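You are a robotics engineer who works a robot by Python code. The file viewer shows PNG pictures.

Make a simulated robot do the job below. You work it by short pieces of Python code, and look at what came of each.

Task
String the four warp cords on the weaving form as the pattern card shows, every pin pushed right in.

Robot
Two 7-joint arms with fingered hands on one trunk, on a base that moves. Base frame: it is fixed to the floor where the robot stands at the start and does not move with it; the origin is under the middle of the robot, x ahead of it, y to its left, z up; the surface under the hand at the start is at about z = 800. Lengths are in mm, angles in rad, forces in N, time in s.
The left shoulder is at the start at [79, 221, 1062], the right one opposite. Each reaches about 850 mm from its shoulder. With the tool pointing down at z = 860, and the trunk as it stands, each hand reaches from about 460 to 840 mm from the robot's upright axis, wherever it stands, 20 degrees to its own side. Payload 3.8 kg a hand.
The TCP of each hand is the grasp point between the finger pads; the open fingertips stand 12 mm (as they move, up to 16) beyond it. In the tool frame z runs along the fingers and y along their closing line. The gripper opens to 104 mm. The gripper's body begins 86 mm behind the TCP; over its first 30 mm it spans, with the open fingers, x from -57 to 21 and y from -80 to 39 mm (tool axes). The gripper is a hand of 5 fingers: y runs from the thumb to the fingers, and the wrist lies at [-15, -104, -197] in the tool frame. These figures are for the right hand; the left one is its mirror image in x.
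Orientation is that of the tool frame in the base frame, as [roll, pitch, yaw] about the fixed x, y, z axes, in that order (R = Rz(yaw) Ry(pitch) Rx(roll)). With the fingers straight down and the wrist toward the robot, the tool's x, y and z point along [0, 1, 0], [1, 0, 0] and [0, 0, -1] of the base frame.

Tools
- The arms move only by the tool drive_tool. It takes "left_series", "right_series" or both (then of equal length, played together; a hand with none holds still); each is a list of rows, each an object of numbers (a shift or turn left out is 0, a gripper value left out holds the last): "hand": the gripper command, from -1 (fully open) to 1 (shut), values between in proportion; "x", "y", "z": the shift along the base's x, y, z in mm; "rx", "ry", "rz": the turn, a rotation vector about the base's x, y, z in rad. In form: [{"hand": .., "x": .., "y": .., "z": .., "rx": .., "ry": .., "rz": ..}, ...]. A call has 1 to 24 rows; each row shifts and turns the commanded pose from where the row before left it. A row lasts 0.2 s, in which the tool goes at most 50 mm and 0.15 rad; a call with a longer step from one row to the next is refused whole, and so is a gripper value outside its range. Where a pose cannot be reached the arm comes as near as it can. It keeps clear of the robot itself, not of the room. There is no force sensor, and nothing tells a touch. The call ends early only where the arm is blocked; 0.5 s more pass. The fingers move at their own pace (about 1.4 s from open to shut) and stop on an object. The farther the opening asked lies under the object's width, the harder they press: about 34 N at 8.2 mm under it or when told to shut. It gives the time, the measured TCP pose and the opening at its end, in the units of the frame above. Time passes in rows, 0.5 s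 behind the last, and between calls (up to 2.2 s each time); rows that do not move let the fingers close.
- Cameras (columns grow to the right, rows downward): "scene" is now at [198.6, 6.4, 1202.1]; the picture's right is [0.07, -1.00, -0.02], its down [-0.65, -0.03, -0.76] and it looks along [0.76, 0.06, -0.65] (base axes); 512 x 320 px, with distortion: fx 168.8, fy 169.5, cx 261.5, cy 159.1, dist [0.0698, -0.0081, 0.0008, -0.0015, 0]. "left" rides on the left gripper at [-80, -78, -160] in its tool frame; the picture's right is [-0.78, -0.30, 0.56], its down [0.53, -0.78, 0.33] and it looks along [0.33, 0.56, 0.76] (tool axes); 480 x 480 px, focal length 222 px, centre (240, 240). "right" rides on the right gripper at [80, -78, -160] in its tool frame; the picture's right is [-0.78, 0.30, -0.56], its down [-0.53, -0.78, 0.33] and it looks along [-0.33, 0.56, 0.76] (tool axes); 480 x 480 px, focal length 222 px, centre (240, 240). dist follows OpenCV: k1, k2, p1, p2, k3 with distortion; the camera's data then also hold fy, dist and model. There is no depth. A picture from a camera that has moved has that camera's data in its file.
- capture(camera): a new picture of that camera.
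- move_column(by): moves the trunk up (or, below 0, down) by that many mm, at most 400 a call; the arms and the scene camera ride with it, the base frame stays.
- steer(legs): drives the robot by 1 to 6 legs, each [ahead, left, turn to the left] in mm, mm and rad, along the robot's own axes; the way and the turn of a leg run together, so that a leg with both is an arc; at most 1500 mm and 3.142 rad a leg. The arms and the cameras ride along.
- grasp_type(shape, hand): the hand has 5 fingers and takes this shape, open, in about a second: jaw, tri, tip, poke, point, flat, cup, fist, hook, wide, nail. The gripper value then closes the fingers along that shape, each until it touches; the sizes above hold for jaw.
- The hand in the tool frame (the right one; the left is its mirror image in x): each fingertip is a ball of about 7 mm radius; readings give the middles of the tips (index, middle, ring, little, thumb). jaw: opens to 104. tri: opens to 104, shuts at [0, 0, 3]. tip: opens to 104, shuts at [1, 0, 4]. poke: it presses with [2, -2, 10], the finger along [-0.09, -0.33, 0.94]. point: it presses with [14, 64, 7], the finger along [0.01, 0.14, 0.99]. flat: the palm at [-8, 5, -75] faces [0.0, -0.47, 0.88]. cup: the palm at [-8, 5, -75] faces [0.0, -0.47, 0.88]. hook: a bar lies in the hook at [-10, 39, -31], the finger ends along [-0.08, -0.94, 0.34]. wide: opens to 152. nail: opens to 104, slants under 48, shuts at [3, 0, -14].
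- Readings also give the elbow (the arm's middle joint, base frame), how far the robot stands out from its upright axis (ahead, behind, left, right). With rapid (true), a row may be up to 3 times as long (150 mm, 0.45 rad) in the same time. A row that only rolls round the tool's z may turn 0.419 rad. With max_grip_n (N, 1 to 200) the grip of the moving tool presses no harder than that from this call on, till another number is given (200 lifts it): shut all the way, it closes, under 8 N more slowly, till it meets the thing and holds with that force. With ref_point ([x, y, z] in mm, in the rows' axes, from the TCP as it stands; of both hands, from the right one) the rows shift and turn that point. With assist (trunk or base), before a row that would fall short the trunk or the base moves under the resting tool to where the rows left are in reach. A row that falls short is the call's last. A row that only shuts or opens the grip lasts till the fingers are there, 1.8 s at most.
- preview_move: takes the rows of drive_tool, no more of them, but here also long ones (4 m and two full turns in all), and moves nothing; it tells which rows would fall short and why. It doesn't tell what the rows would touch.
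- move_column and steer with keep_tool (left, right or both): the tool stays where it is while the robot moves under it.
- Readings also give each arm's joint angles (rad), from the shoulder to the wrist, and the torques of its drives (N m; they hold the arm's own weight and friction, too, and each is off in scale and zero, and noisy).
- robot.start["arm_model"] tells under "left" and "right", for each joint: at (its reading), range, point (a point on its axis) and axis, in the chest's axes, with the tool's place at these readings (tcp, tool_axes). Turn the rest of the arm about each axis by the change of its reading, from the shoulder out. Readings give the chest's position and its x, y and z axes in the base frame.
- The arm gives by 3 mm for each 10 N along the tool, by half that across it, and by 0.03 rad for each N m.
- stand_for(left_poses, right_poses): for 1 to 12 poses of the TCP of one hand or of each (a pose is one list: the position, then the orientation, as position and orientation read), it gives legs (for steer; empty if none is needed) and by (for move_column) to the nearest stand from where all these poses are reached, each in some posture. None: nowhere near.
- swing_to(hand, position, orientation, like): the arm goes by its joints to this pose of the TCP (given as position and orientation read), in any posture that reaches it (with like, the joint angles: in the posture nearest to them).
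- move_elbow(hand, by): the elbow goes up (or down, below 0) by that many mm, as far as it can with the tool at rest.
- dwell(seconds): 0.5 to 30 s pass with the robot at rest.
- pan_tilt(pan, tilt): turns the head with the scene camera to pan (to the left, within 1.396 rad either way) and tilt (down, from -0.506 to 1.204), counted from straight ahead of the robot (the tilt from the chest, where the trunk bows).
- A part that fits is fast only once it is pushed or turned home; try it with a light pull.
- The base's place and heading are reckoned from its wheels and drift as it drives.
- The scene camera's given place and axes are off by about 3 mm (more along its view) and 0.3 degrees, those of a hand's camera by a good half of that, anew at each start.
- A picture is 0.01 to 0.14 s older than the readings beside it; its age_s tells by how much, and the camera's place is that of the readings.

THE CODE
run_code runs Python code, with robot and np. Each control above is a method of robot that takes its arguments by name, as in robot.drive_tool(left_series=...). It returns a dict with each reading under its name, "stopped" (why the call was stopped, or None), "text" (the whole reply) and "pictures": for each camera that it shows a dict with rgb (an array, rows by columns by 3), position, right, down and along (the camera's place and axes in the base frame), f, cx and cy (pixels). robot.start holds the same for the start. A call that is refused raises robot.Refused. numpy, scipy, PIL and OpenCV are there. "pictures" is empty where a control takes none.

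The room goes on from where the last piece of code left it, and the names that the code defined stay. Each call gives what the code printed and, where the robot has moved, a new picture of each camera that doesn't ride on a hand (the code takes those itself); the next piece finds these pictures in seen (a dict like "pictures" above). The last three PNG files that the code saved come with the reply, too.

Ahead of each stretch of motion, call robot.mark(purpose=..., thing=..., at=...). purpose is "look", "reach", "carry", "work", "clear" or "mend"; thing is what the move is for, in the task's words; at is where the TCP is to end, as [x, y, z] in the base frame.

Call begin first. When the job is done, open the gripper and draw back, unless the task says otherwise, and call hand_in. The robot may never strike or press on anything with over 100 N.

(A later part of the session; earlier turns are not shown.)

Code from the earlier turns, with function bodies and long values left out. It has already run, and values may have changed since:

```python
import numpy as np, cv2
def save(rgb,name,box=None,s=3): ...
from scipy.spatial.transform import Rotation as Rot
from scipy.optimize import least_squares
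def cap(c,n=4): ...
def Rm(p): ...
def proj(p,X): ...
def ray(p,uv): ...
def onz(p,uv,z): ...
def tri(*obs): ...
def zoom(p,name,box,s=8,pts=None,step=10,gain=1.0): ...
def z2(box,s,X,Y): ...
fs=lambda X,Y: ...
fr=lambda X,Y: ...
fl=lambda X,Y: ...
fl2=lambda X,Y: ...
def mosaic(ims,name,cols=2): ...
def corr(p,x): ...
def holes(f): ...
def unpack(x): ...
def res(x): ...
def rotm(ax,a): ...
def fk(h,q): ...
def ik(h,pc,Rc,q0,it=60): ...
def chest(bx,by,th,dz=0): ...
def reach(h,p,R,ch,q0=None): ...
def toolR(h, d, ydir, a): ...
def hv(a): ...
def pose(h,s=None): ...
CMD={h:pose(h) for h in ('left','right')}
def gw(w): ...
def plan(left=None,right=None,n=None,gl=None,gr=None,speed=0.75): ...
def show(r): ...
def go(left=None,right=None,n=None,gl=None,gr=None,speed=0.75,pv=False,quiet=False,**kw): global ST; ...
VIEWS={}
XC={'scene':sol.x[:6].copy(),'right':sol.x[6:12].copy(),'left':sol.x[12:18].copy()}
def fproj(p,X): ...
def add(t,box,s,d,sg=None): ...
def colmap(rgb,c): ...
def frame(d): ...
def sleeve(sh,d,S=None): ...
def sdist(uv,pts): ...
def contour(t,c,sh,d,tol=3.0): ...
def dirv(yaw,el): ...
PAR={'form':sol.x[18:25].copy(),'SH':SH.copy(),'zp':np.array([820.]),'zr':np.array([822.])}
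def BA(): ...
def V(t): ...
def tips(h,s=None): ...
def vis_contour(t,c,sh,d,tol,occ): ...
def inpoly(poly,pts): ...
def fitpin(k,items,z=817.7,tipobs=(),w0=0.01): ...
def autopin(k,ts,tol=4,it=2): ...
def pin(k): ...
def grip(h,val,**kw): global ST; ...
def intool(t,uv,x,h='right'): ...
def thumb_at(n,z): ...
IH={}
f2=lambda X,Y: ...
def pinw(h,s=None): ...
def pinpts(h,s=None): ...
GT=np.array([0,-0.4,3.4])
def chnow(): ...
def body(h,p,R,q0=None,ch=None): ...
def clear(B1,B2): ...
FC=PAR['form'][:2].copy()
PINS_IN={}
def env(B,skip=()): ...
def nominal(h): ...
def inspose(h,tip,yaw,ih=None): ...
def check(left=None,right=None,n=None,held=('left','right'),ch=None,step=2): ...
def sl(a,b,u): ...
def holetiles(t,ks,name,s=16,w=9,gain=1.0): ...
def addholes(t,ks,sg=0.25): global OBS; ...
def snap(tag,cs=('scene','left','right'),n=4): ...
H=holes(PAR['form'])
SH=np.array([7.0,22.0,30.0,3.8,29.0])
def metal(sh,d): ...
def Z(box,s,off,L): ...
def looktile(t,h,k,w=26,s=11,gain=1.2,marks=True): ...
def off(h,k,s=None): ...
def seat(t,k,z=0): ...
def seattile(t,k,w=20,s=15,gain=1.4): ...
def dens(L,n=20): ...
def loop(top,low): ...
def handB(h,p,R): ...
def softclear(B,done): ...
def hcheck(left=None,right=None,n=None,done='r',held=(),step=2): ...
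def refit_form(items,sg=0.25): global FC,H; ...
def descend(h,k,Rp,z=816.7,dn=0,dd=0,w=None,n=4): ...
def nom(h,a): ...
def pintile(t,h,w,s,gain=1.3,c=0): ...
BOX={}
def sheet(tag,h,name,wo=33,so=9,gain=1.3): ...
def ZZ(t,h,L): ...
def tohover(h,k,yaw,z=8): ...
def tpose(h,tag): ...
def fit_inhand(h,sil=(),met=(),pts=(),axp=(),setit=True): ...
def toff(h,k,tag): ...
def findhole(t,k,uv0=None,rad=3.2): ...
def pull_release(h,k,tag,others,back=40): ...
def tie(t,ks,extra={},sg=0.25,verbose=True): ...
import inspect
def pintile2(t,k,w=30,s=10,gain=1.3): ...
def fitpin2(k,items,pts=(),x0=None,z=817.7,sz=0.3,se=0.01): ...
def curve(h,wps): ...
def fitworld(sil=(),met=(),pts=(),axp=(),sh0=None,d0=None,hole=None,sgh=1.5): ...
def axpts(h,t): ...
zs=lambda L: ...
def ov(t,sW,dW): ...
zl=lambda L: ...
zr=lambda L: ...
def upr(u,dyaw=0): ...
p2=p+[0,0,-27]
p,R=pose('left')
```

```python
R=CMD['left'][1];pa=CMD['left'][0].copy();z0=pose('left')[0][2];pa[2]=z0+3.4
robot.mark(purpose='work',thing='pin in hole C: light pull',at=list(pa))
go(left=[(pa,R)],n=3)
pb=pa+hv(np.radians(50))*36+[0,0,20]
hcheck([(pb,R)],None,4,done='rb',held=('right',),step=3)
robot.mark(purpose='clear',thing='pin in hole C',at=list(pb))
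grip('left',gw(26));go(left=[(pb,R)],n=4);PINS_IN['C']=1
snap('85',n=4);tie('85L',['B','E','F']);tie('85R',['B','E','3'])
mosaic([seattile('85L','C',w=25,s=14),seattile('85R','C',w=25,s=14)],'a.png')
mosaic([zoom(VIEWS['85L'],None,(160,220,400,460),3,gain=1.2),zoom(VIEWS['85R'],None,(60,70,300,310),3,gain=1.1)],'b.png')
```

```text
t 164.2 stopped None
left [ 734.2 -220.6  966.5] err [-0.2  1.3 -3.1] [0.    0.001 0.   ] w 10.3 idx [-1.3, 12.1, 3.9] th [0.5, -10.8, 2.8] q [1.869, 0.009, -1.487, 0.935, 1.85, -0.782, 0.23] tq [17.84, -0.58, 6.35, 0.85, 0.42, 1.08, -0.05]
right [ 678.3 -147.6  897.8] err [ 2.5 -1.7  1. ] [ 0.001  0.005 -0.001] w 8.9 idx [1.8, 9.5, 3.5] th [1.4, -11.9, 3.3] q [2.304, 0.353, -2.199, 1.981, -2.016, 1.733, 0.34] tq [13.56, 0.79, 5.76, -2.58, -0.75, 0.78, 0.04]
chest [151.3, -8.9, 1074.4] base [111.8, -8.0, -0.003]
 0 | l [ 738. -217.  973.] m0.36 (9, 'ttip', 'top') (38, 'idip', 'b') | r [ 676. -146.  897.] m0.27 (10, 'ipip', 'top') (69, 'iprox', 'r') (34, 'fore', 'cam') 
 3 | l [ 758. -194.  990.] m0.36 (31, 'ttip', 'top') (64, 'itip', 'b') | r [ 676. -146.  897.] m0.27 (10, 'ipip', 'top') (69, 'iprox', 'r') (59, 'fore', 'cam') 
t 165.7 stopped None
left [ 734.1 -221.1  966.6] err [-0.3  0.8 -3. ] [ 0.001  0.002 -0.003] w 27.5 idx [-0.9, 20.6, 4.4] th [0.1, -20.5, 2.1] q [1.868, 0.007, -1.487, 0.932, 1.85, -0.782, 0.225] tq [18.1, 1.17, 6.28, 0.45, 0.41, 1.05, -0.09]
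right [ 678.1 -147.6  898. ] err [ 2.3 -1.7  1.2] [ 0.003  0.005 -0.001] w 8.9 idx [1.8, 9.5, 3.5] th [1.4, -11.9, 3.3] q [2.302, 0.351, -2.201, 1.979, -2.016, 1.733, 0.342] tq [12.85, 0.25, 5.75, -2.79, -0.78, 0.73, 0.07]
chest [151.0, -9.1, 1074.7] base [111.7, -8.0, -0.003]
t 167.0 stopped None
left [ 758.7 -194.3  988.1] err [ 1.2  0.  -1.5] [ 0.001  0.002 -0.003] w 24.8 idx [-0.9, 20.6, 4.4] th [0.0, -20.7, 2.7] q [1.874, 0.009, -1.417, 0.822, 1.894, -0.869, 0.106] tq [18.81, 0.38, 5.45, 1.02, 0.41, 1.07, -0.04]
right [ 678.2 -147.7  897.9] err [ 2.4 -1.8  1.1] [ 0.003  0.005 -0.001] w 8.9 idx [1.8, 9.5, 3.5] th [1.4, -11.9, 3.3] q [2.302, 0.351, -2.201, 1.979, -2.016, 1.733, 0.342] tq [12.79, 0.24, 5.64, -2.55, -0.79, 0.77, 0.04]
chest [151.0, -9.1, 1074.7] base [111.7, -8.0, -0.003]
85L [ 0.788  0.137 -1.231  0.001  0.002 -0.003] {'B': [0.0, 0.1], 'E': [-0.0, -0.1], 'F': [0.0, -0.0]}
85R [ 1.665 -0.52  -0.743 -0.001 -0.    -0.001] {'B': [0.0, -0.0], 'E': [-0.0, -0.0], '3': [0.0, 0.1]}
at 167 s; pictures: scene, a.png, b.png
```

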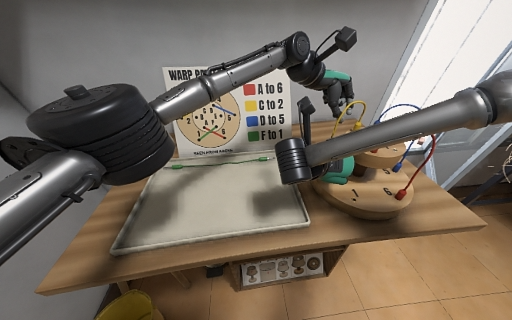

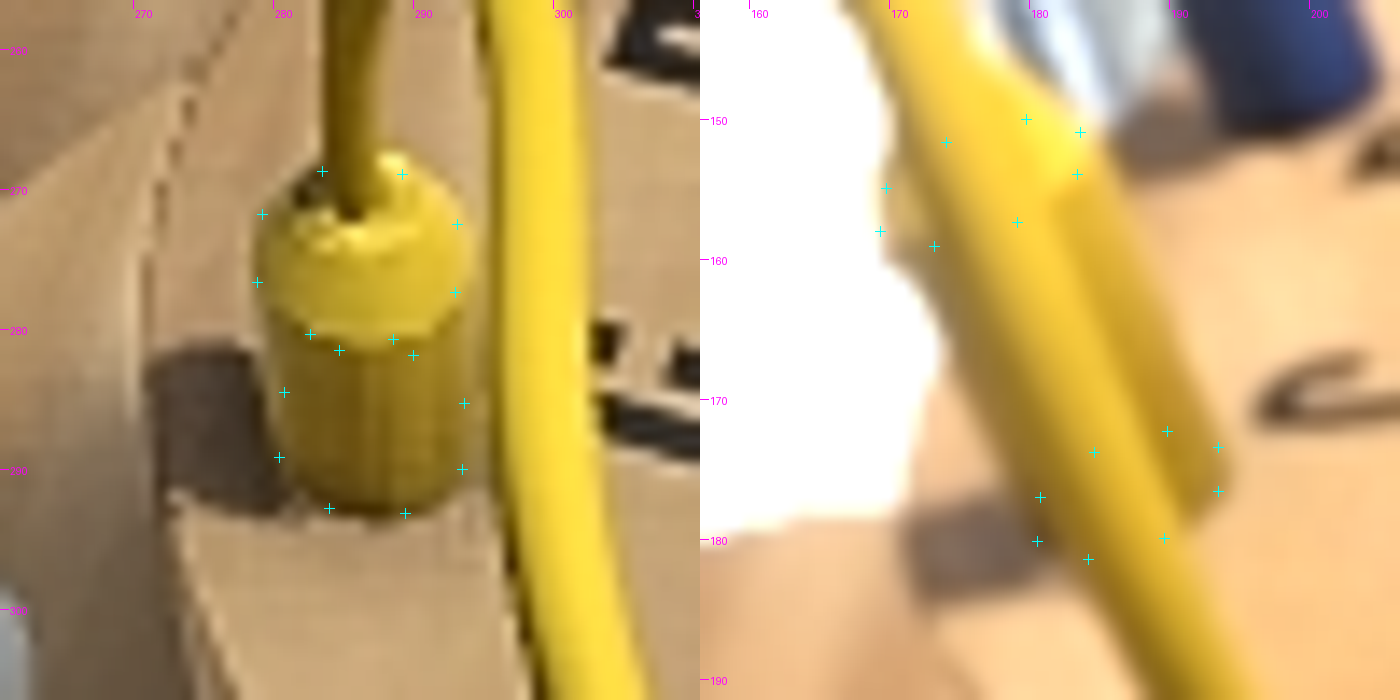

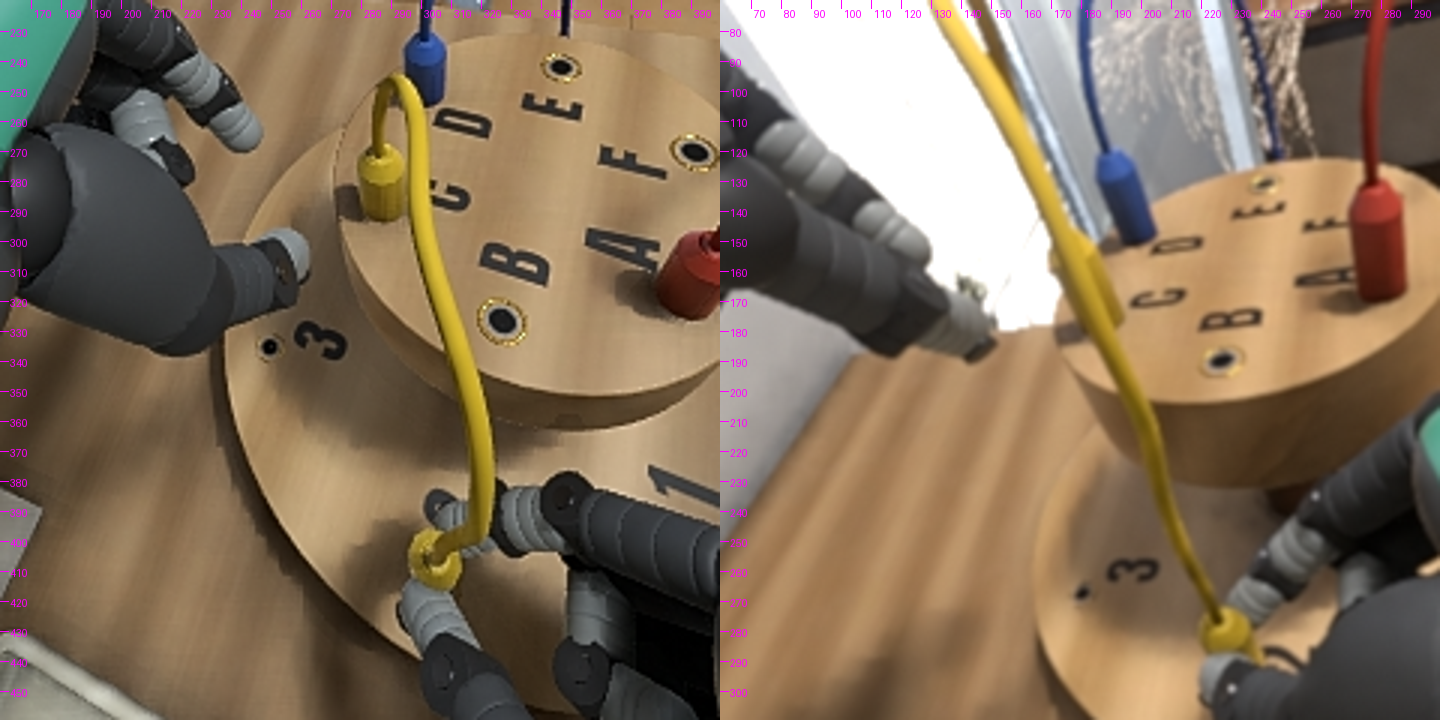

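```python
ims=[];BX={}
for t in ('82L','84L','85L'):
    sh,d=pinw('right',VIEWS[t]['state']);c=fproj(V(t),sh)[0];b=(int(c[0]-18),int(c[1]-18));BX[t]=b
    print(t,b,V(t)['position'].round(),fproj(V(t),[sh-d*31,sh,sh+d*SH[4],H['2']]).round(1))
    ims.append(zoom(VIEWS[t],None,(b[0],b[1],b[0]+36,b[1]+36),16,gain=1.7,pts=fproj(V(t),[H['2']])))
ims.append(pintile('85R','right',18,16,1.2,c=-8));print(BOX['85Rr'])
mosaic(ims,'a.png')
c=fproj(V('85S'),H['2'])[0];print(c)
zoom(VIEWS['85S'],'b.png',(c[0]-25,c[1]-30,c[0]+35,c[1]+20),12,gain=1.3,pts=[c]);
```

```text
82L (252, 405) [ 651. -149. 1160.] [[267.  420.8]
 [270.6 423.3]
 [273.4 425.3]
 [276.3 429. ]]
84L (249, 406) [ 649. -148. 1132.] [[263.5 421.8]
 [267.8 424.8]
 [271.2 427.2]
 [272.8 428.4]]
85L (287, 390) [ 675. -122. 1154.] [[306.  404.5]
 [305.5 408.7]
 [305.1 412. ]
 [306.2 416.1]]
((215, 269), 16)
[319.907 174.058]
at 167 s; pictures: a.png, b.png
```

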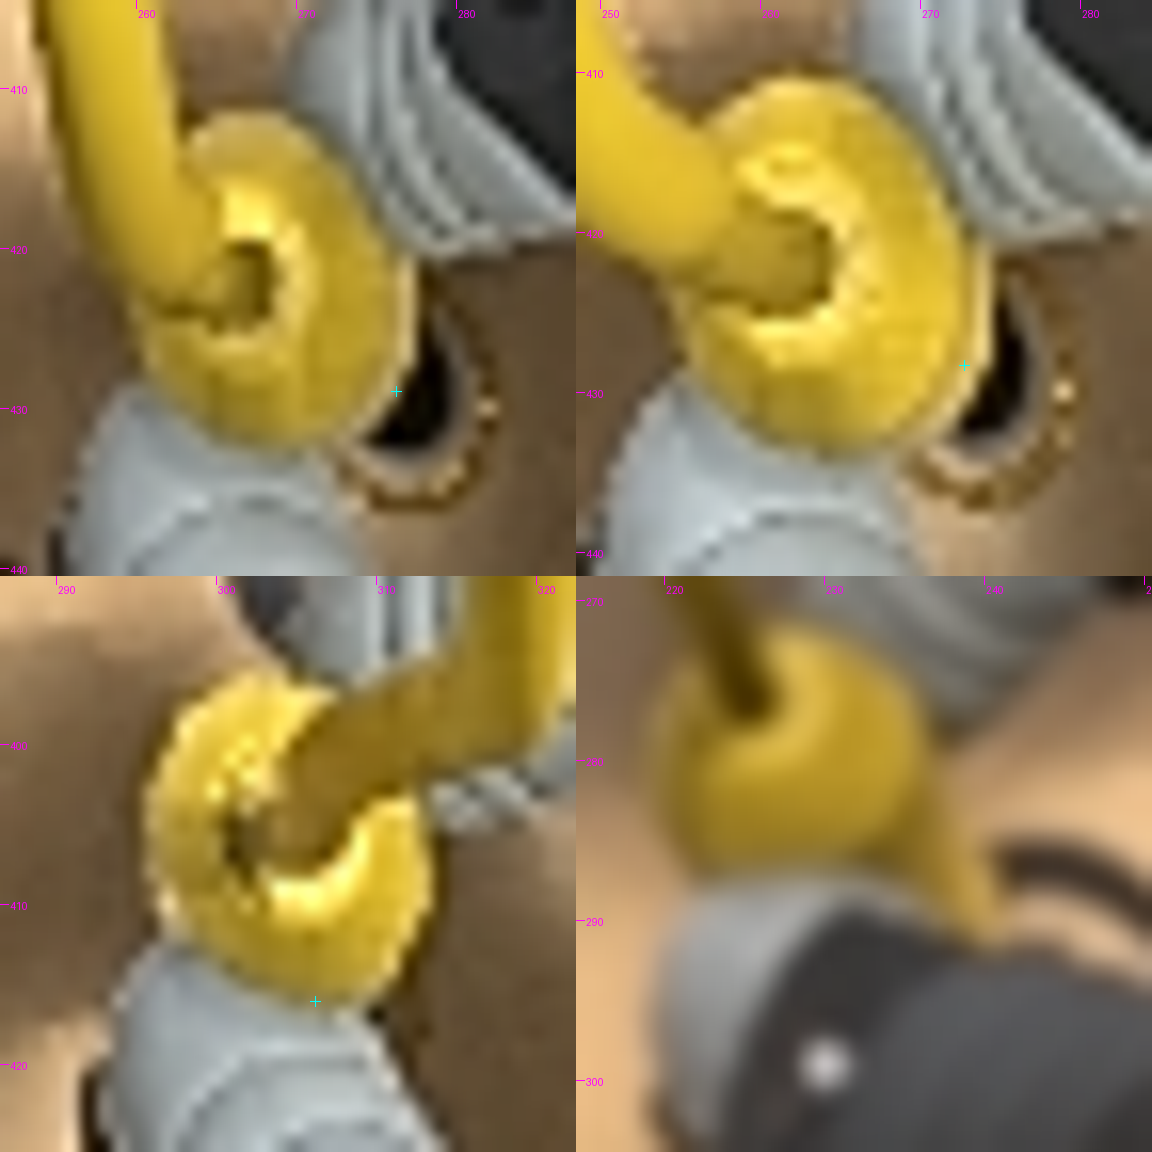

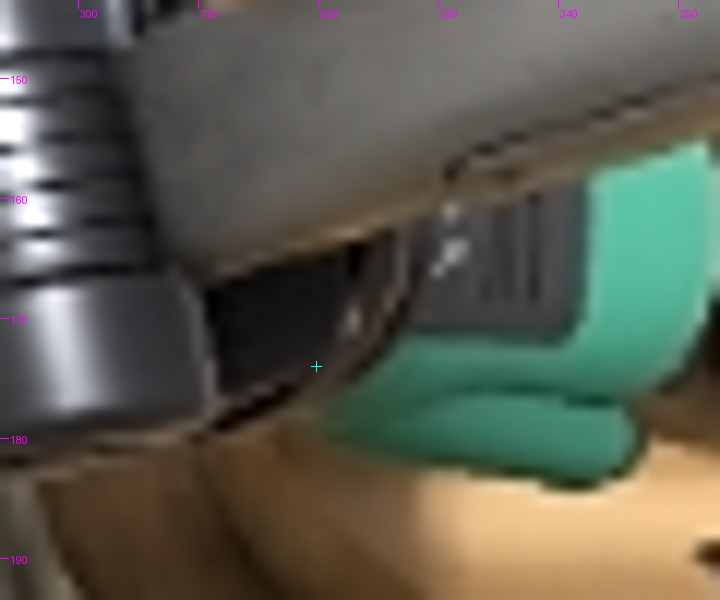

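```python
c82=lambda L:Z(BX['82L'],16,(0,0),L);c84=lambda L:Z(BX['84L'],16,(576,0),L);c85=lambda L:Z(BX['85L'],16,(0,576),L);cR=lambda L:Z(BOX['85Rr'][0],16,(576,576),L)
s82=c82([(255,108),(305,122),(345,160),(385,225),(412,280),(414,345),(385,410),(335,445),(280,457),(215,437),(160,395),(135,325),(200,128)])
s84=c84([(810,73),(870,88),(925,140),(965,215),(993,280),(990,360),(950,425),(890,452),(830,460),(750,435),(695,380),(668,300),(720,115)])
s85=c85([(255,670),(200,690),(162,745),(146,820),(160,905),(200,965),(260,1000),(320,1015),(375,990),(418,930),(432,870),(420,800)])
sR=cR([(790,622),(850,635),(905,680),(935,750),(965,820),(995,890),(1000,925),(650,770),(665,840),(672,685)])
e82,e84,e85,eR=[np.array(f_([q_])[0]) for f_,q_ in ((c82,(238,287)),(c84,(792,265)),(c85,(285,835)),(cR,(750,700)))]
old=IH['right']
fit_inhand('right',sil=[('82L',s82),('84L',s84),('85L',s85),('85R',sR)],pts=[('82L',-31,e82,.6),('84L',-31,e84,.6),('85L',-31,e85,.8),('85R',-31,eR,.6)])
for t in ('82','84','85'):toff('right','2',t)
for t,s_,e_ in (('82L',s82,e82),('84L',s84,e84),('85L',s85,e85)):
    P_,R_=tpose('right',t[:2]);sh,d=IH['right']
    a,b=fitworld(sil=[(t,s_),(t[:2]+'R',sR)],pts=[(t,-31,e_,.6),(t[:2]+'R',-31,eR,.6)],sh0=P_+R_@sh,d0=R_@d);print(t,'tip-hole',(a+b*SH[4]-H['2']).round(1))
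```

```text
right sh [-11.7  -0.4  17.1] tip [-34.3   0.4  36.5] a,b [40.6  1.5] grip at 19.0 off [1.2 0.3 1.4] 
 res [ 1.5  2.   1.  -0.5  0.4  0.6  0.6  0.5  1.7  0.9  1.  -0.   0.2  2.8  3.5  2.1  0.1  0.9  0.8  0.  -0.9  0.3  0.1  0.2  0.1  1.1  0.8  1.   0.8  1.5  2.2
  1.3 -0.   0.2  0.2  1.2  1.5  1.1 -0.4  0.6  0.6 -0.1 -0.7 -1.2 -1.5  1.4  2.1  0.2 -1.1 -2.1 -1.5 -0.4  0.1 -1.8 -0.3 -2.2  0.3  0.6  0.1]
right 2 tied tip-hole [ 3.3 -1.9 10.7] shoulder-hole [ 3.8 -1.2 40.4] tilt [-0.8 -1.4] tied-read [-2.1  0.1  0.5]
right 2 tied tip-hole [ 1.8 -0.5 10.7] shoulder-hole [ 2.1  0.2 40.5] tilt [-0.7 -1.4] tied-read [-1.3  0.4  0.1]
right 2 tied tip-hole [ 2.9 -2.7 11.7] shoulder-hole [ 3.3 -2.  41.5] tilt [-0.8 -1.3] tied-read [-1.7 -0.2  0.4]
sh [ 681.8 -147.1  880.1] d [ 0.012 -0.04  -0.999] tilt 2.4 az 107.0 tip-hole  
 [ 2.4  2.4  0.6 -0.9  0.   0.4  0.4  0.5  0.9  0.1  0.8  0.2  1.4  0.   0.8  1.   0.5  0.1 -0.3 -0.4  0.6  1.3 -0.2  0.  -0.2 -0.6 -1.7]
82L tip-hole [ 3.8 -2.6 13.6]
sh [ 680.1 -146.1  881.3] d [ 0.011 -0.038 -0.999] tilt 2.2 az 106.0 tip-hole  
 [ 2.1  2.6  0.6 -1.1  0.1  0.6  0.5  0.2  0.6  0.4  0.9  0.8  1.3 -0.   0.8  1.1  0.6  0.1 -0.3 -0.4  0.5  1.2 -0.3 -0.3 -0.1 -0.8 -1.8]
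84L tip-hole [ 2.1 -1.6 14.8]
sh [ 682.1 -147.3  879.3] d [ 0.014 -0.03  -0.999] tilt 1.9 az 115.0 tip-hole  
 [ 1.9  1.7  1.2  1.3  1.1  0.4 -0.6  0.2  0.8  1.2  1.6  1.4 -0.1  0.8  1.   0.6  0.3 -0.1 -0.2  0.8  1.5 -0.1  0.4 -0.9 -0.5 -1.9]
85L tip-hole [ 4.2 -2.5 12.7]
at 167 s; pictures: none, as the robot has not moved
```

```python
P_,R_=tpose('right','85');sh,d=IH['right']
dw=np.array([0.0,-0.03,-1]);dw/=np.linalg.norm(dw);shw=H['2']+[3.4,-1.7,42.0]
IH['right']=(R_.T@(shw-P_),R_.T@dw);print(IH['right'])
p,R=CMD['right'];Q=Rot.from_rotvec([0.03,0,0]).as_matrix();tipw=shw+dw*SH[4];tipc=tipw-P_+p
p2=tipc+Q@(p-tipc)+(H['2']+[0,0,4.5]-tipw);print(p2-p)
robot.mark(purpose='carry',thing='yellow pin: over hole 2',at=list(p2))
r=go(right=[(p2,Q@R)],n=4)
snap('86',n=4);tie('86L',['B','E','F','3']);tie('86R',['B','E','3']);toff('right','2','86')
t='86L';P_,R_=tpose('right','86');sh,d=P_+R_@IH['right'][0],R_@IH['right'][1];c=fproj(V(t),sh)[0];BX[t]=b=(int(c[0]-18),int(c[1]-18))
mosaic([zoom(VIEWS[t],None,(b[0],b[1],b[0]+36,b[1]+36),16,gain=1.7,pts=ov(t,sh,d)),pintile('86R','right',18,16,1.2,c=-8)],'a.png');print(b,BOX['86Rr'])
```

```text
(array([-11.207,  -0.745,  16.876]), array([-0.75 ,  0.033,  0.661]))
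[-3.4    1.113 -7.777]
t 168.1 stopped None
left [ 759.  -194.5  988.6] err [ 1.5 -0.2 -1. ] [ 0.001  0.002 -0.003] w 24.6 idx [-0.9, 20.6, 4.4] th [0.0, -20.7, 2.7] q [1.874, 0.007, -1.417, 0.819, 1.894, -0.871, 0.105] tq [18.34, 0.67, 5.66, 0.73, 0.5, 0.99, -0.09]
right [ 674.2 -144.5  888.2] err [ 1.8  0.3 -0.8] [-0.003  0.001  0.006] w 8.9 idx [1.8, 9.5, 3.5] th [1.4, -11.9, 3.3] q [2.288, 0.358, -2.201, 1.997, -2.03, 1.719, 0.372] tq [12.53, 0.0, 5.75, -2.97, -0.78, 0.82, 0.1]
chest [151.0, -9.1, 1074.7] base [111.7, -8.0, -0.003]
86L [ 1.297 -0.094 -1.702  0.001 -0.001 -0.001] {'B': [0.1, 0.0], 'E': [-0.1, -0.1], 'F': [0.1, 0.0], '3': [-0.1, -0.0]}
86R [ 1.15   0.468  0.535 -0.001 -0.    -0.002] {'B': [0.1, 0.0], 'E': [-0.1, 0.0], '3': [0.0, 0.0]}
right 2 tied tip-hole [0.3 2.  1.1] shoulder-hole [ 0.2  2.2 30.9] tilt [ 0.2 -0.4] tied-read [-1. -0. -1.]
(288, 397) ((212, 270), 16)
at 168 s; pictures: scene, a.png
```

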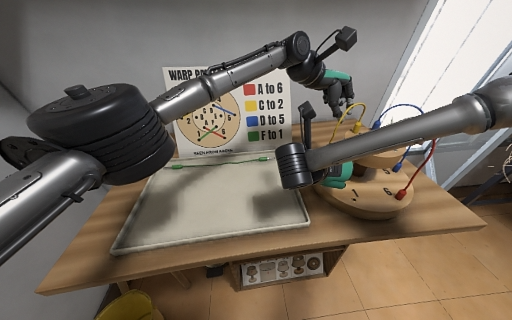

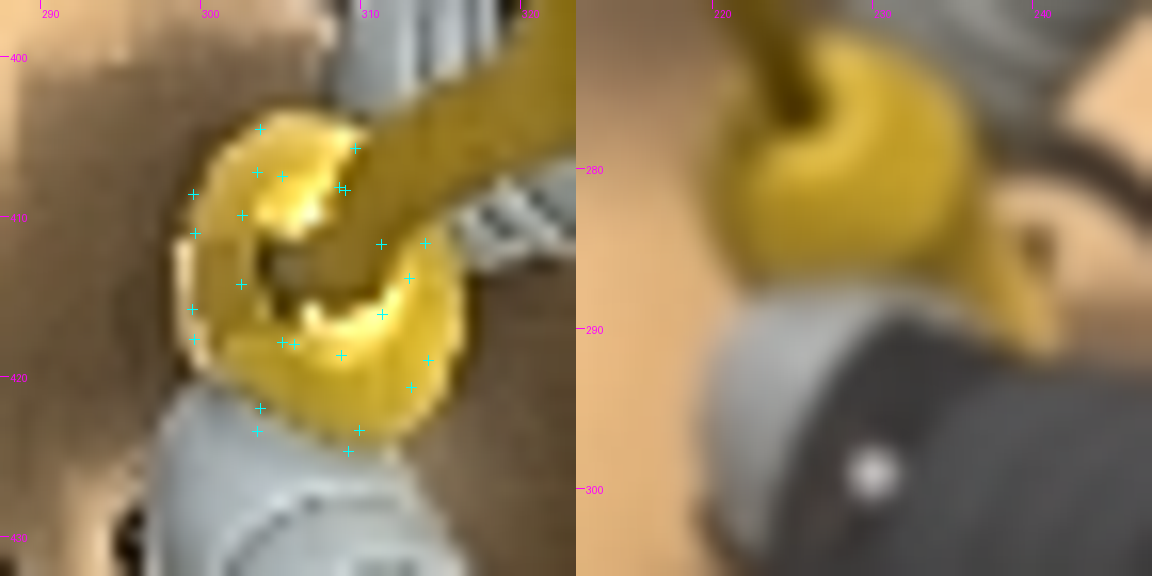

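```python
c86=lambda L:Z(BX['86L'],16,(0,0),L);cR=lambda L:Z(BOX['86Rr'][0],16,(576,0),L)
s86=c86([(295,108),(240,128),(200,180),(176,260),(183,335),(208,375),(290,430),(360,445),(420,412),(455,360),(465,300),(450,235),(350,120)])
sR6=cR([(840,28),(900,42),(955,90),(985,160),(1015,230),(1052,300),(1060,335),(702,175),(718,250),(722,90)])
a,b=fitworld(sil=[('86L',s86),('86R',sR6)],pts=[('86L',-31,np.array(c86([(322,268)])[0]),.8),('86R',-31,np.array(cR([(800,108)])[0]),.6)],sh0=sh,d0=d);print('tip-hole',(a+b*SH[4]-H['2']).round(1),'sh',(a-H['2']).round(1))
print(fproj(V('86L'),[H['2'],H['2']+[0,0,31],H['2']+[0,0,54],H['2']+[0,0,62],H['2']+[5,0,54],H['2']+[0,5,54]]).round(1), np.mean(s86,0))
```

```text
sh [ 678.2 -144.   870. ] d [ 0.013  0.006 -1.   ] tilt 0.8 az -157.0 tip-hole  
 [ 0.9  1.   1.1  2.2  2.2  1.3 -0.6 -0.   1.1  1.1  1.   0.5  0.5  0.   1.   0.8  0.5  0.2  0.6  0.8  0.7  1.5  0.2  0.8 -1.2 -0.3 -1.9]
tip-hole [0.2 1.8 3.5] sh [-0.2  1.7 33.2]
[[306.8 416.3]
 [307.4 413.6]
 [308.  411.2]
 [308.2 410.3]
 [302.7 407.6]
 [305.8 417.1]] [307.173 414.231]
at 168 s; pictures: none, as the robot has not moved
```

```python
p,R=CMD['right'];p2=p+[-0.2,-1.7,-13]
robot.mark(purpose='work',thing='yellow pin: push home in hole 2',at=list(p+[0,-1.7,-33]))
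r=go(right=[(p+[-0.2,-1.5,-1],R),(p2,R)],n=6)
snap('87',n=4);tie('87L',['B','E','F','3']);tie('87R',['B','E','3']);toff('right','2','87')
t='87L';P_,R_=tpose('right','87');sh,d=P_+R_@IH['right'][0],R_@IH['right'][1];c=fproj(V(t),sh)[0];BX[t]=b=(int(c[0]-18),int(c[1]-18))
mosaic([zoom(VIEWS[t],None,(b[0],b[1],b[0]+36,b[1]+36),16,gain=1.7,pts=ov(t,H['2']+[0,0,20],np.array([0,0,-1.]))),pintile('87R','right',18,16,1.2,c=-8)],'a.png')
```

```text
t 169.6 stopped None
left [ 759.1 -194.4  988.5] err [ 1.6 -0.1 -1.1] [ 0.001  0.002 -0.003] w 24.6 idx [-0.9, 20.6, 4.4] th [0.0, -20.7, 2.7] q [1.874, 0.007, -1.417, 0.819, 1.894, -0.871, 0.105] tq [18.63, 0.71, 5.81, 0.86, 0.51, 0.98, -0.09]
right [ 672.8 -148.3  875.6] err [ 0.6 -1.8 -0.4] [-0.004  0.002  0.005] w 8.9 idx [1.8, 9.5, 3.5] th [1.4, -11.9, 3.3] q [2.265, 0.356, -2.218, 1.997, -2.051, 1.71, 0.393] tq [12.79, -0.03, 5.8, -2.12, -0.84, 0.77, 0.09]
chest [151.1, -9.0, 1074.7] base [111.7, -8.0, -0.003]
87L [ 1.18  -0.231 -1.81   0.    -0.001 -0.001] {'B': [0.1, 0.1], 'E': [0.0, -0.1], 'F': [0.0, -0.0], '3': [-0.1, 0.0]}
87R [ 1.749  1.215  0.184 -0.002 -0.    -0.001] {'B': [0.0, 0.0], 'E': [-0.0, -0.0], '3': [0.0, 0.1]}
right 2 tied tip-hole [ -1.9  -1.  -11.9] shoulder-hole [-2.  -0.8 17.8] tilt [ 0.1 -0.3] tied-read [-1.7  0.8 -1.4]
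at 170 s; pictures: scene, a.png
```

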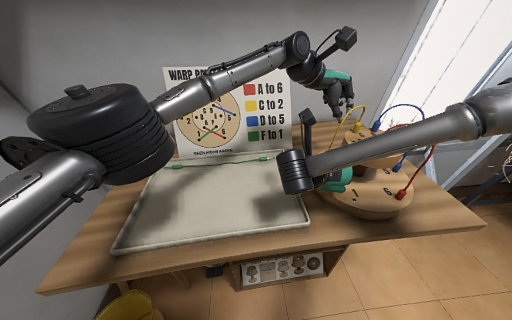

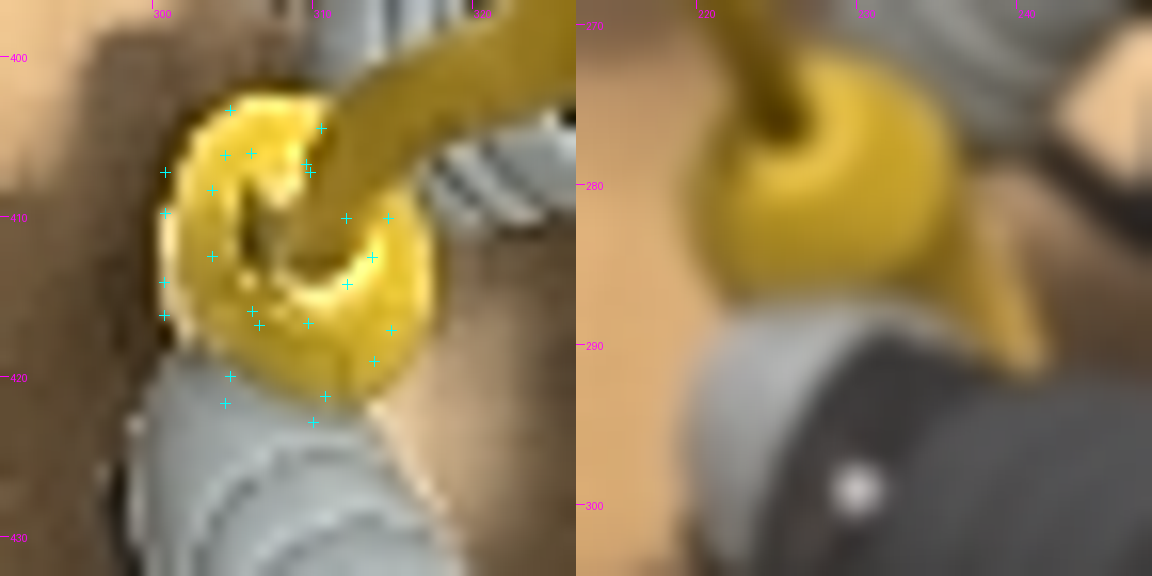

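```python
p,R=CMD['right'];p2=p+[0.9,0.6,-28]
r=go(right=[(p2,R)],n=8,max_grip_n=30)
snap('88',n=4);tie('88L',['B','E','F','3']);tie('88R',['B','E','3']);toff('right','2','88')
print(tips('right').round())
mosaic([seattile('88L','2',w=22,s=14),seattile('88R','2',w=22,s=14)],'a.png')
```

```text
t 171.7 stopped None
left [ 758.3 -191.8  988.4] err [ 0.8  2.5 -1.2] [ 0.001  0.002 -0.003] w 24.6 idx [-0.9, 20.6, 4.4] th [0.0, -20.7, 2.7] q [1.874, 0.007, -1.417, 0.819, 1.895, -0.871, 0.105] tq [18.46, 0.96, 5.64, 1.0, 0.49, 1.03, -0.08]
right [ 674.9 -146.7  848.6] err [ 1.8 -0.8  0.6] [-0.004  0.003  0.005] w 6.3 idx [2.4, 5.6, 3.3] th [0.0, -4.8, 1.4] q [2.204, 0.328, -2.248, 1.967, -2.091, 1.691, 0.431] tq [12.56, 0.63, 5.26, -2.8, -0.88, 0.82, 0.13]
chest [150.8, -8.9, 1074.7] base [111.8, -8.0, -0.003]
88L [ 4.21  -0.18  -2.242 -0.005 -0.01  -0.016] {'B': [0.2, 0.0], 'E': [-0.1, -0.0], 'F': [-0.0, -0.1], '3': [-0.1, 0.1]}
88R [ 6.509 -0.861 -1.264 -0.004 -0.009 -0.015] {'B': [0.2, -0.1], 'E': [-0.2, 0.0], '3': [0.0, 0.1]}
right 2 tied tip-hole [ -3.7  -0.6 -37.5] shoulder-hole [-3.7 -0.4 -7.8] tilt [ 0.  -0.4] tied-read [-5.5 -0.5 -0.1]
[[ 679. -152.  848.]
 [ 631. -142.  877.]
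 [ 614. -138.  869.]
 [ 602. -135.  865.]
 [ 676. -142.  848.]]
at 172 s; pictures: scene, a.png
```

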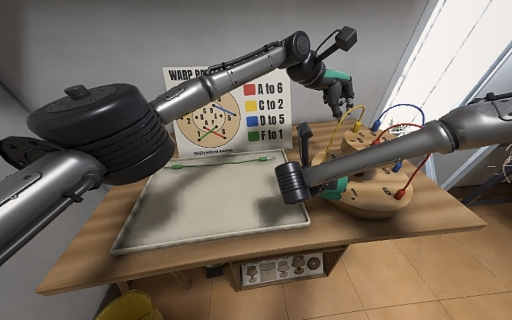

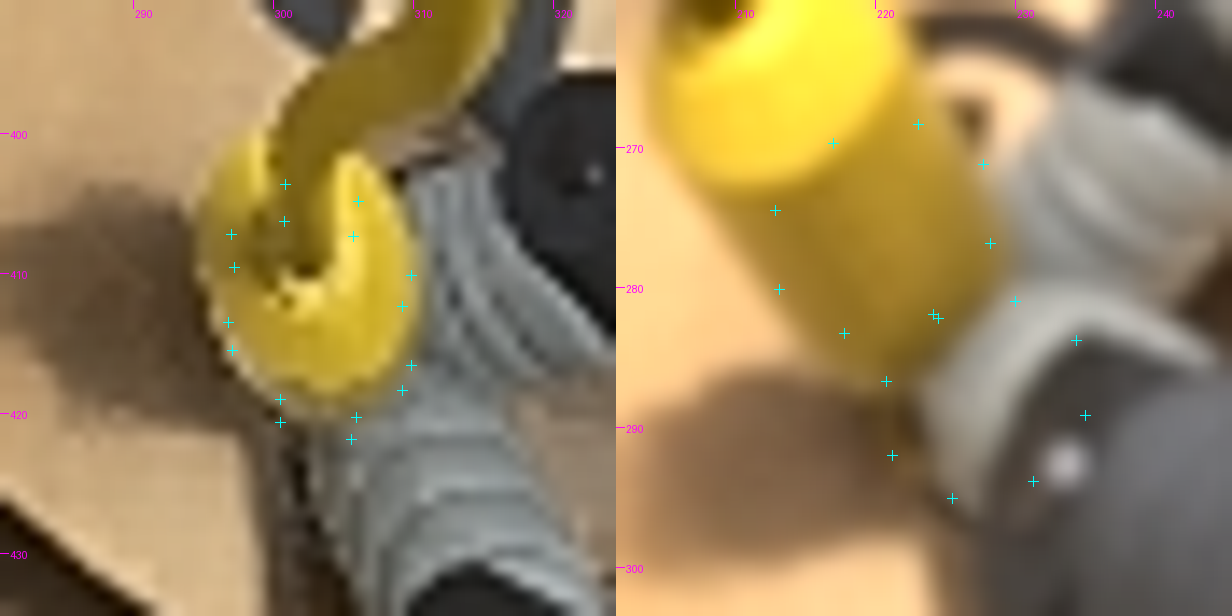

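```python
snap('89',n=6)
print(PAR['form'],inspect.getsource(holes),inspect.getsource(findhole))
for t in ('89L','89R'):PAR['v'+t]=PAR['v'+t.replace('89','87')].copy()
holetiles('89L',['B','E','F','3','1'],'a.png',w=12,s=12);holetiles('89R',['B','E','3'],'b.png',w=12,s=12)
mosaic([zoom(VIEWS['89L'],None,(200,220,440,460),3,gain=1.2),zoom(VIEWS['89R'],None,(100,80,340,320),3,gain=1.1)],'c.png')
```

```text
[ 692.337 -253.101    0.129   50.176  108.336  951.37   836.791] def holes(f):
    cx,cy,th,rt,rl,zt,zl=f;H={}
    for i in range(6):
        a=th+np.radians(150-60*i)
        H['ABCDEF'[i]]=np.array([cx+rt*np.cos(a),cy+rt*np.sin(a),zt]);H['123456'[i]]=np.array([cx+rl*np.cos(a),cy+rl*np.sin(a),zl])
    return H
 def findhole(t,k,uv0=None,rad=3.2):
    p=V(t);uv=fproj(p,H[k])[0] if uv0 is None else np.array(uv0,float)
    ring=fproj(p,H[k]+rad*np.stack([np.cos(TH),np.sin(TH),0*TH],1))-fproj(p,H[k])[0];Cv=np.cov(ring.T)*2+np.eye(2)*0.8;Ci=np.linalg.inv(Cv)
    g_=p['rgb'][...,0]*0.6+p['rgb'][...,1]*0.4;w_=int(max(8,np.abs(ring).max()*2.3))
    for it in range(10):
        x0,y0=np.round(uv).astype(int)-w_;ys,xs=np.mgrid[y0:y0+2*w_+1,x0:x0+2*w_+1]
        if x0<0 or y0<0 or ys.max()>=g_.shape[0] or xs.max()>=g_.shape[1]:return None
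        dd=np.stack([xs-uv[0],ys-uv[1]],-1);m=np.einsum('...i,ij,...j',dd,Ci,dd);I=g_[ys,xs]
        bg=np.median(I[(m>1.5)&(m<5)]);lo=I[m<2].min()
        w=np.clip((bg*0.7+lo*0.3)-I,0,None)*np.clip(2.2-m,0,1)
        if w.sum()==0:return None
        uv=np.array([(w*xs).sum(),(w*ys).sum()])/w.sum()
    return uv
at 172 s; pictures: a.png, b.png, c.png
```

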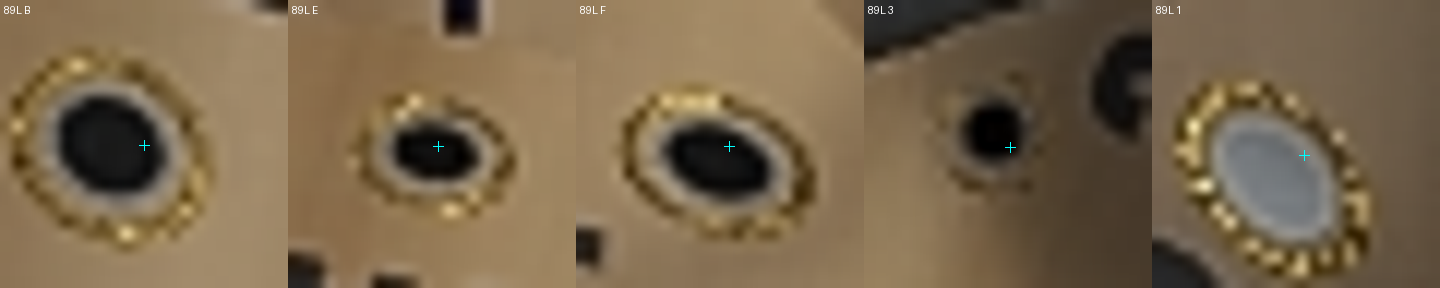

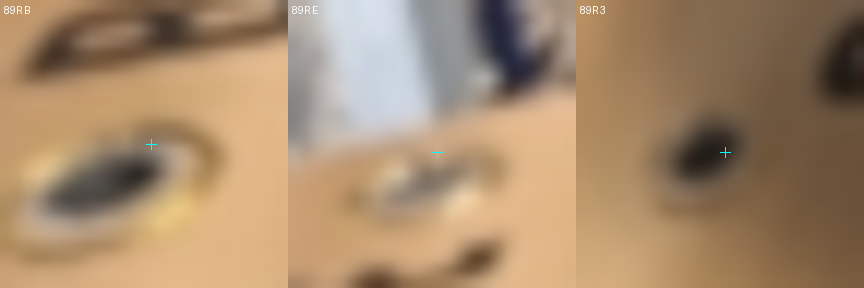

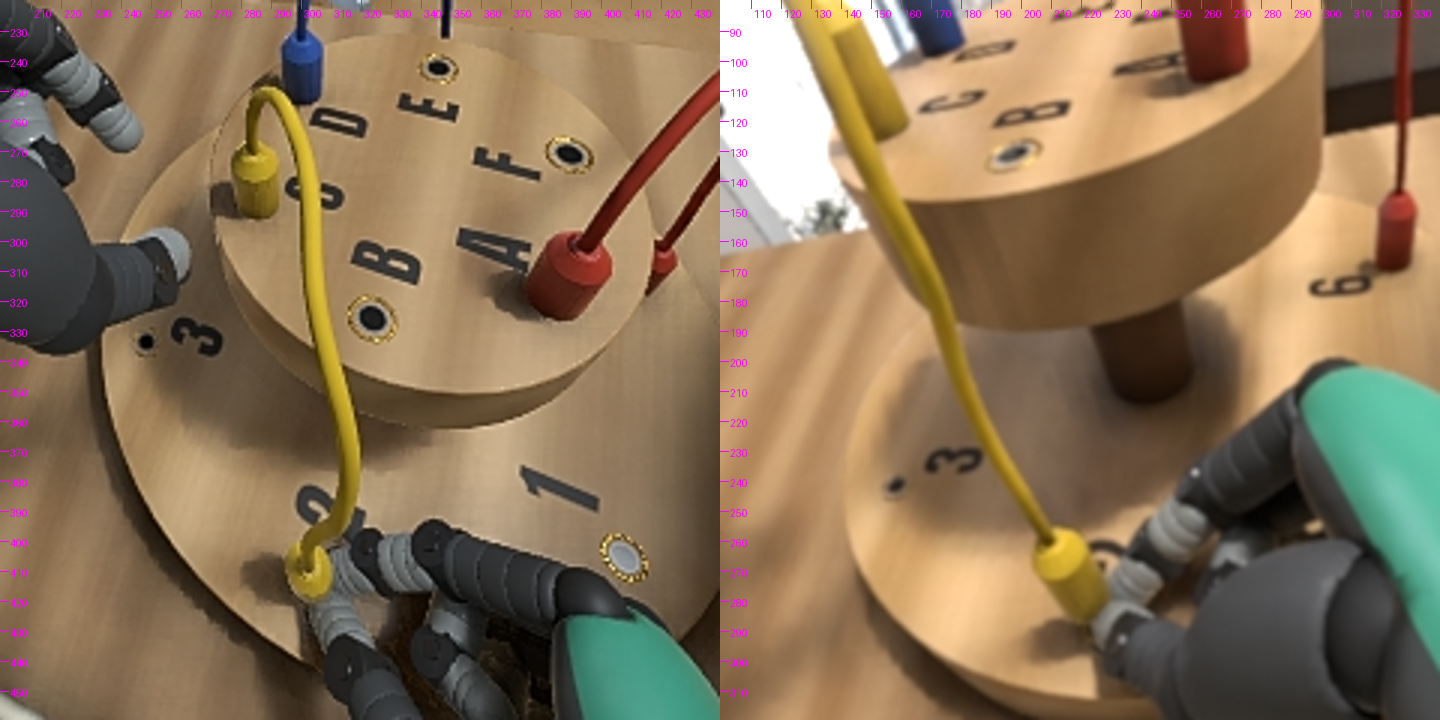

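```python
def refit2(items,extra={},sg=0.25,pri=(4,4,.05)):
    global H,FC
    ob=[(t,k,findhole(t,k)) for t,ks in items for k in ks]+[(t,k,np.array(uv)) for (t,k),uv in extra.items()];ts=[t for t,_ in items];f0=PAR['form'].copy()
    v0={t:PAR.get('v'+t,np.zeros(6)).copy() for t in ts}
    def f(x):
        F=f0.copy();F[:3]+=x[:3];Hh=holes(F);C={t:corr(VIEWS[t],XC[VIEWS[t]['cam']]+v0[t]+x[3+6*i:9+6*i]) for i,t in enumerate(ts)}
        return np.concatenate([(fproj(C[t],Hh[k])[0]-uv)/sg for t,k,uv in ob]+[x[3:]/np.tile([.7,.7,.7,.0015,.0015,.0015],len(ts)),x[:3]/pri])
    s=least_squares(f,np.zeros(3+6*len(ts)),x_scale='jac',loss='soft_l1');PAR['form'][:3]+=s.x[:3];H=holes(PAR['form']);FC=PAR['form'][:2].copy()
    for i,t in enumerate(ts):PAR['v'+t]=v0[t]+s.x[3+6*i:9+6*i]
    print('form shift',s.x[:3],'res',s.fun[:2*len(ob)].round(1),{t:PAR['v'+t] for t in ts})
c1=fproj(V('89L'),H['1'])[0];b1=(int(c1[0]-12),int(c1[1]-12))
refit2([('89L','BEF3'),('89R','BE3')],extra={('89L','1'):z2(b1,12,1273-1152,177)})
print({k:v.round(1) for k,v in H.items()})
ims=[]
for t in ('89L','89R'):
    c=fproj(V(t),H['2']+[0,0,18])[0];b=(int(c[0]-25),int(c[1]-25));BX[t]=b
    ims.append(zoom(VIEWS[t],None,(b[0],b[1],b[0]+50,b[1]+50),14,gain=1.2,pts=fproj(V(t),sleeve(H['2'],np.array([0,0,-1.]))[:48:3])))
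mosaic(ims,'a.png');print(BX)
```

```text
form shift [ 1.249  1.15  -0.02 ] res [-0.  -0.1 -0.2 -0.  -0.1 -0.1  0.6  0.  -0.1  0.1 -0.  -0.6  0.2  0.3 -0.1  0.2] {'89L': array([ 1.038, -0.21 , -1.613, -0.   , -0.001, -0.001]), '89R': array([ 1.827,  0.676, -0.947, -0.001,  0.   , -0.001])}
{'A': array([ 647.7, -231.7,  951.4]), '1': array([ 594.4, -208.3,  836.8]), 'B': array([ 688.1, -202.1,  951.4]), '2': array([ 681.8, -144.3,  836.8]), 'C': array([ 734. , -222.3,  951.4]), '3': array([ 780.9, -187.9,  836.8]), 'D': array([ 739.5, -272.2,  951.4]), '4': array([ 792.8, -295.6,  836.8]), 'E': array([ 699.1, -301.8,  951.4]), '5': array([ 705.4, -359.6,  836.8]), 'F': array([ 653.1, -281.6,  951.4]), '6': array([ 606.2, -316. ,  836.8])}
{'82L': (252, 405), '84L': (249, 406), '85L': (287, 390), '86L': (288, 397), '87L': (291, 397), '89L': (278, 387), '89R': (197, 253)}
at 172 s; pictures: a.png
```

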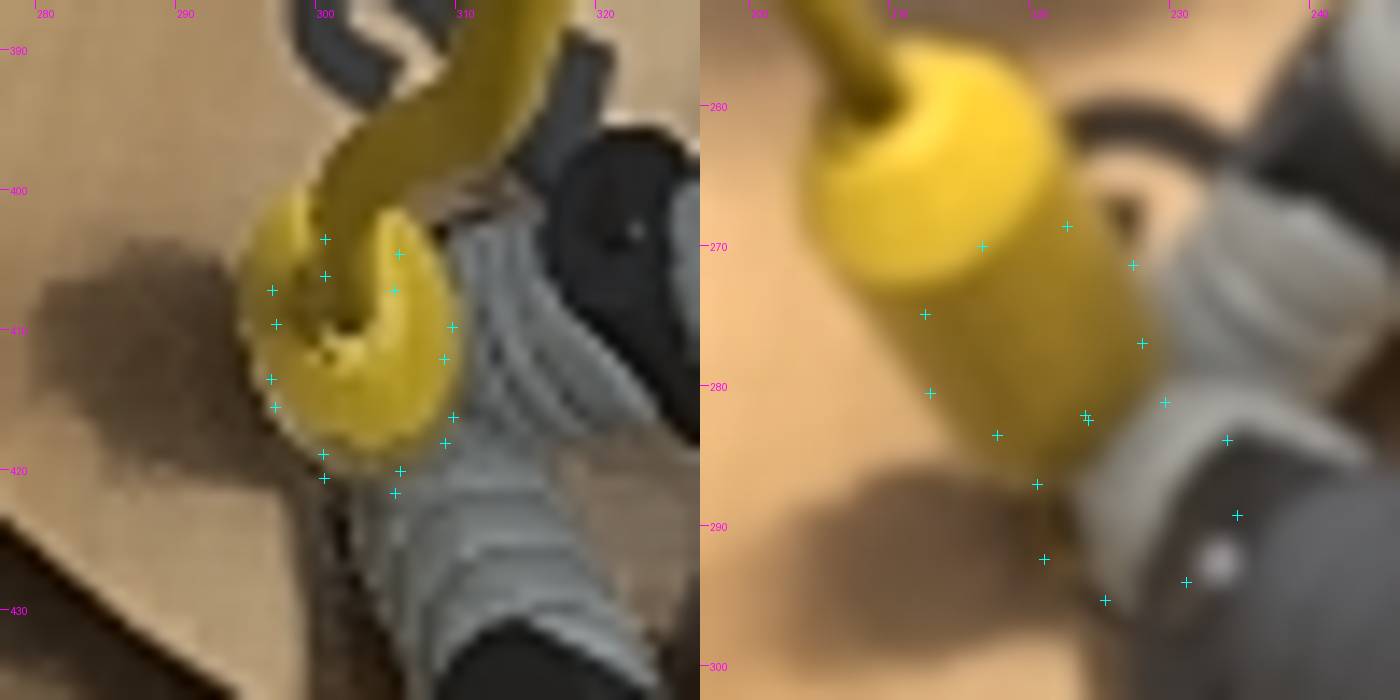

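```python
cL=lambda L:Z(BX['89L'],14,(0,0),L);cR=lambda L:Z(BX['89R'],14,(700,0),L)
s2,d2=fitworld(sil=[('89L',cL([(262,210),(238,290),(250,380),(300,445),(365,475),(435,435),(462,340),(445,255),(405,207)])),('89R',cR([(930,35),(1000,52),(1055,110),(1100,220),(1150,310),(803,170),(820,255),(880,340),(950,440),(1000,485),(820,105)]))],
 pts=[('89R',-31,np.array(cR([(878,98)])[0]),.6)],sh0=H['2']+[0,0,13],d0=np.array([0,0,-1.]),hole='2')
P_,R_=tpose('right','89');gW=s2-d2*15;gp=R_.T@(gW-P_);sft=R_@(gp-GT);print(gp,sft)
p,R=CMD['right'];hcheck(None,[(p+sft,R)],3,done='rb',step=2)
```

```text
sh [ 682.6 -144.1  852.7] d [-0.036  0.057 -0.998] tilt 3.9 az -58.0 tip-hole [ -0.3   1.8 -13.7] 
 [ 0.6  1.1  1.3  0.1  0.   0.3  1.4  0.9  0.3 -0.   2.3  1.5  0.2  0.5  1.   1.2  0.7  0.1  0.3 -1.   0.5 -1.3  0.1  0.7]
[21.267 -1.928 -4.951] [ 7.812  0.597 21.517]
 0 | l [ 758. -194.  990.] m0.36 (23, 'ttip', 'pinC') (64, 'itip', 'b') | r [ 676. -146.  855.] m0.30 (7, 'litp', 'low') (96, 'palm', 'r') (84, 'fore', 'cam') 
 2 | l [ 758. -194.  990.] m0.36 (23, 'ttip', 'pinC') (64, 'itip', 'b') | r [ 681. -145.  870.] m0.29 (21, 'litp', 'low') (86, 'iprox', 'r') (73, 'fore', 'cam')
at 172 s; pictures: none, as the robot has not moved
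```

```python
gW=H['2']+[0.4,0,s2[2]-H['2'][2]+15];gp=R_.T@(gW-P_);sft=R_@(gp-GT)
robot.mark(purpose='mend',thing='yellow pin half in hole 2: pinch it anew',at=list(p+sft))
grip('right',gw(25),max_grip_n=15)
r=go(right=[(p+sft*[0.2,0.5,0.6],R),(p+sft,R)],n=4)
snap('90',n=4);PAR['v90L']=PAR['v89L'].copy();tie('90L',['B','E','F','3']);tie('90R',['B','E','3'])
P_,R_=tpose('right','90');print(R_.T@(gW-P_))
FL=[P_+R_@np.array([0,y,3.5]) for y in np.linspace(-24,24,9)]
ims=[]
for t in ('90L','90R'):
    c=fproj(V(t),gW)[0];b=(int(c[0]-27),int(c[1]-27));BX[t]=b
    ims.append(zoom(VIEWS[t],None,(b[0],b[1],b[0]+54,b[1]+54),13,gain=1.3,pts=fproj(V(t),FL)))
mosaic(ims,'a.png');print(BX['90L'],BX['90R'])
```

```text
t 172.8 stopped None
left [ 758.4 -191.9  988.1] err [ 0.9  2.4 -1.5] [ 0.001  0.002 -0.003] w 24.6 idx [-0.9, 20.6, 4.4] th [0.0, -20.7, 2.7] q [1.874, 0.007, -1.417, 0.819, 1.895, -0.871, 0.103] tq [18.53, 0.74, 5.66, 0.87, 0.51, 0.97, -0.11]
right [ 675.2 -147.   848.8] err [ 2.1 -1.1  0.8] [-0.004  0.003  0.003] w 23.1 idx [0.0, 19.0, 3.5] th [0.2, -21.1, 3.3] q [2.204, 0.328, -2.248, 1.965, -2.089, 1.693, 0.431] tq [12.06, 0.17, 4.75, -2.09, -0.52, 0.66, 0.03]
chest [150.9, -8.9, 1074.7] base [111.7, -8.0, -0.003]
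t 173.9 stopped None
left [ 758.6 -192.   988.1] err [ 1.1  2.3 -1.5] [ 0.001  0.002 -0.003] w 24.6 idx [-0.9, 20.6, 4.4] th [0.0, -20.7, 2.7] q [1.874, 0.007, -1.417, 0.819, 1.894, -0.871, 0.103] tq [18.45, 0.75, 5.82, 0.89, 0.51, 0.98, -0.1]
right [ 680.2 -145.8  869.2] err [ 0.2 -1.2 -0.3] [-0.001  0.001  0.005] w 23.7 idx [0.0, 19.0, 3.5] th [0.2, -21.1, 3.3] q [2.244, 0.344, -2.222, 1.965, -2.065, 1.7, 0.386] tq [12.99, 0.74, 5.72, -2.55, -0.73, 0.69, 0.03]
chest [151.1, -9.0, 1074.7] base [111.7, -8.0, -0.003]
90L [ 0.899 -0.213 -1.124 -0.001  0.001 -0.001] {'B': [0.0, 0.0], 'E': [0.0, -0.1], 'F': [0.0, -0.0], '3': [-0.0, 0.0]}
90R [ 2.444 -0.296 -0.496  0.002 -0.001  0.   ] {'B': [0.1, -0.0], 'E': [-0.0, -0.0], '3': [0.0, -0.0]}
[ 1.429 -2.479  4.243]
(276, 384) (203, 256)
at 174 s; pictures: scene, a.png
```

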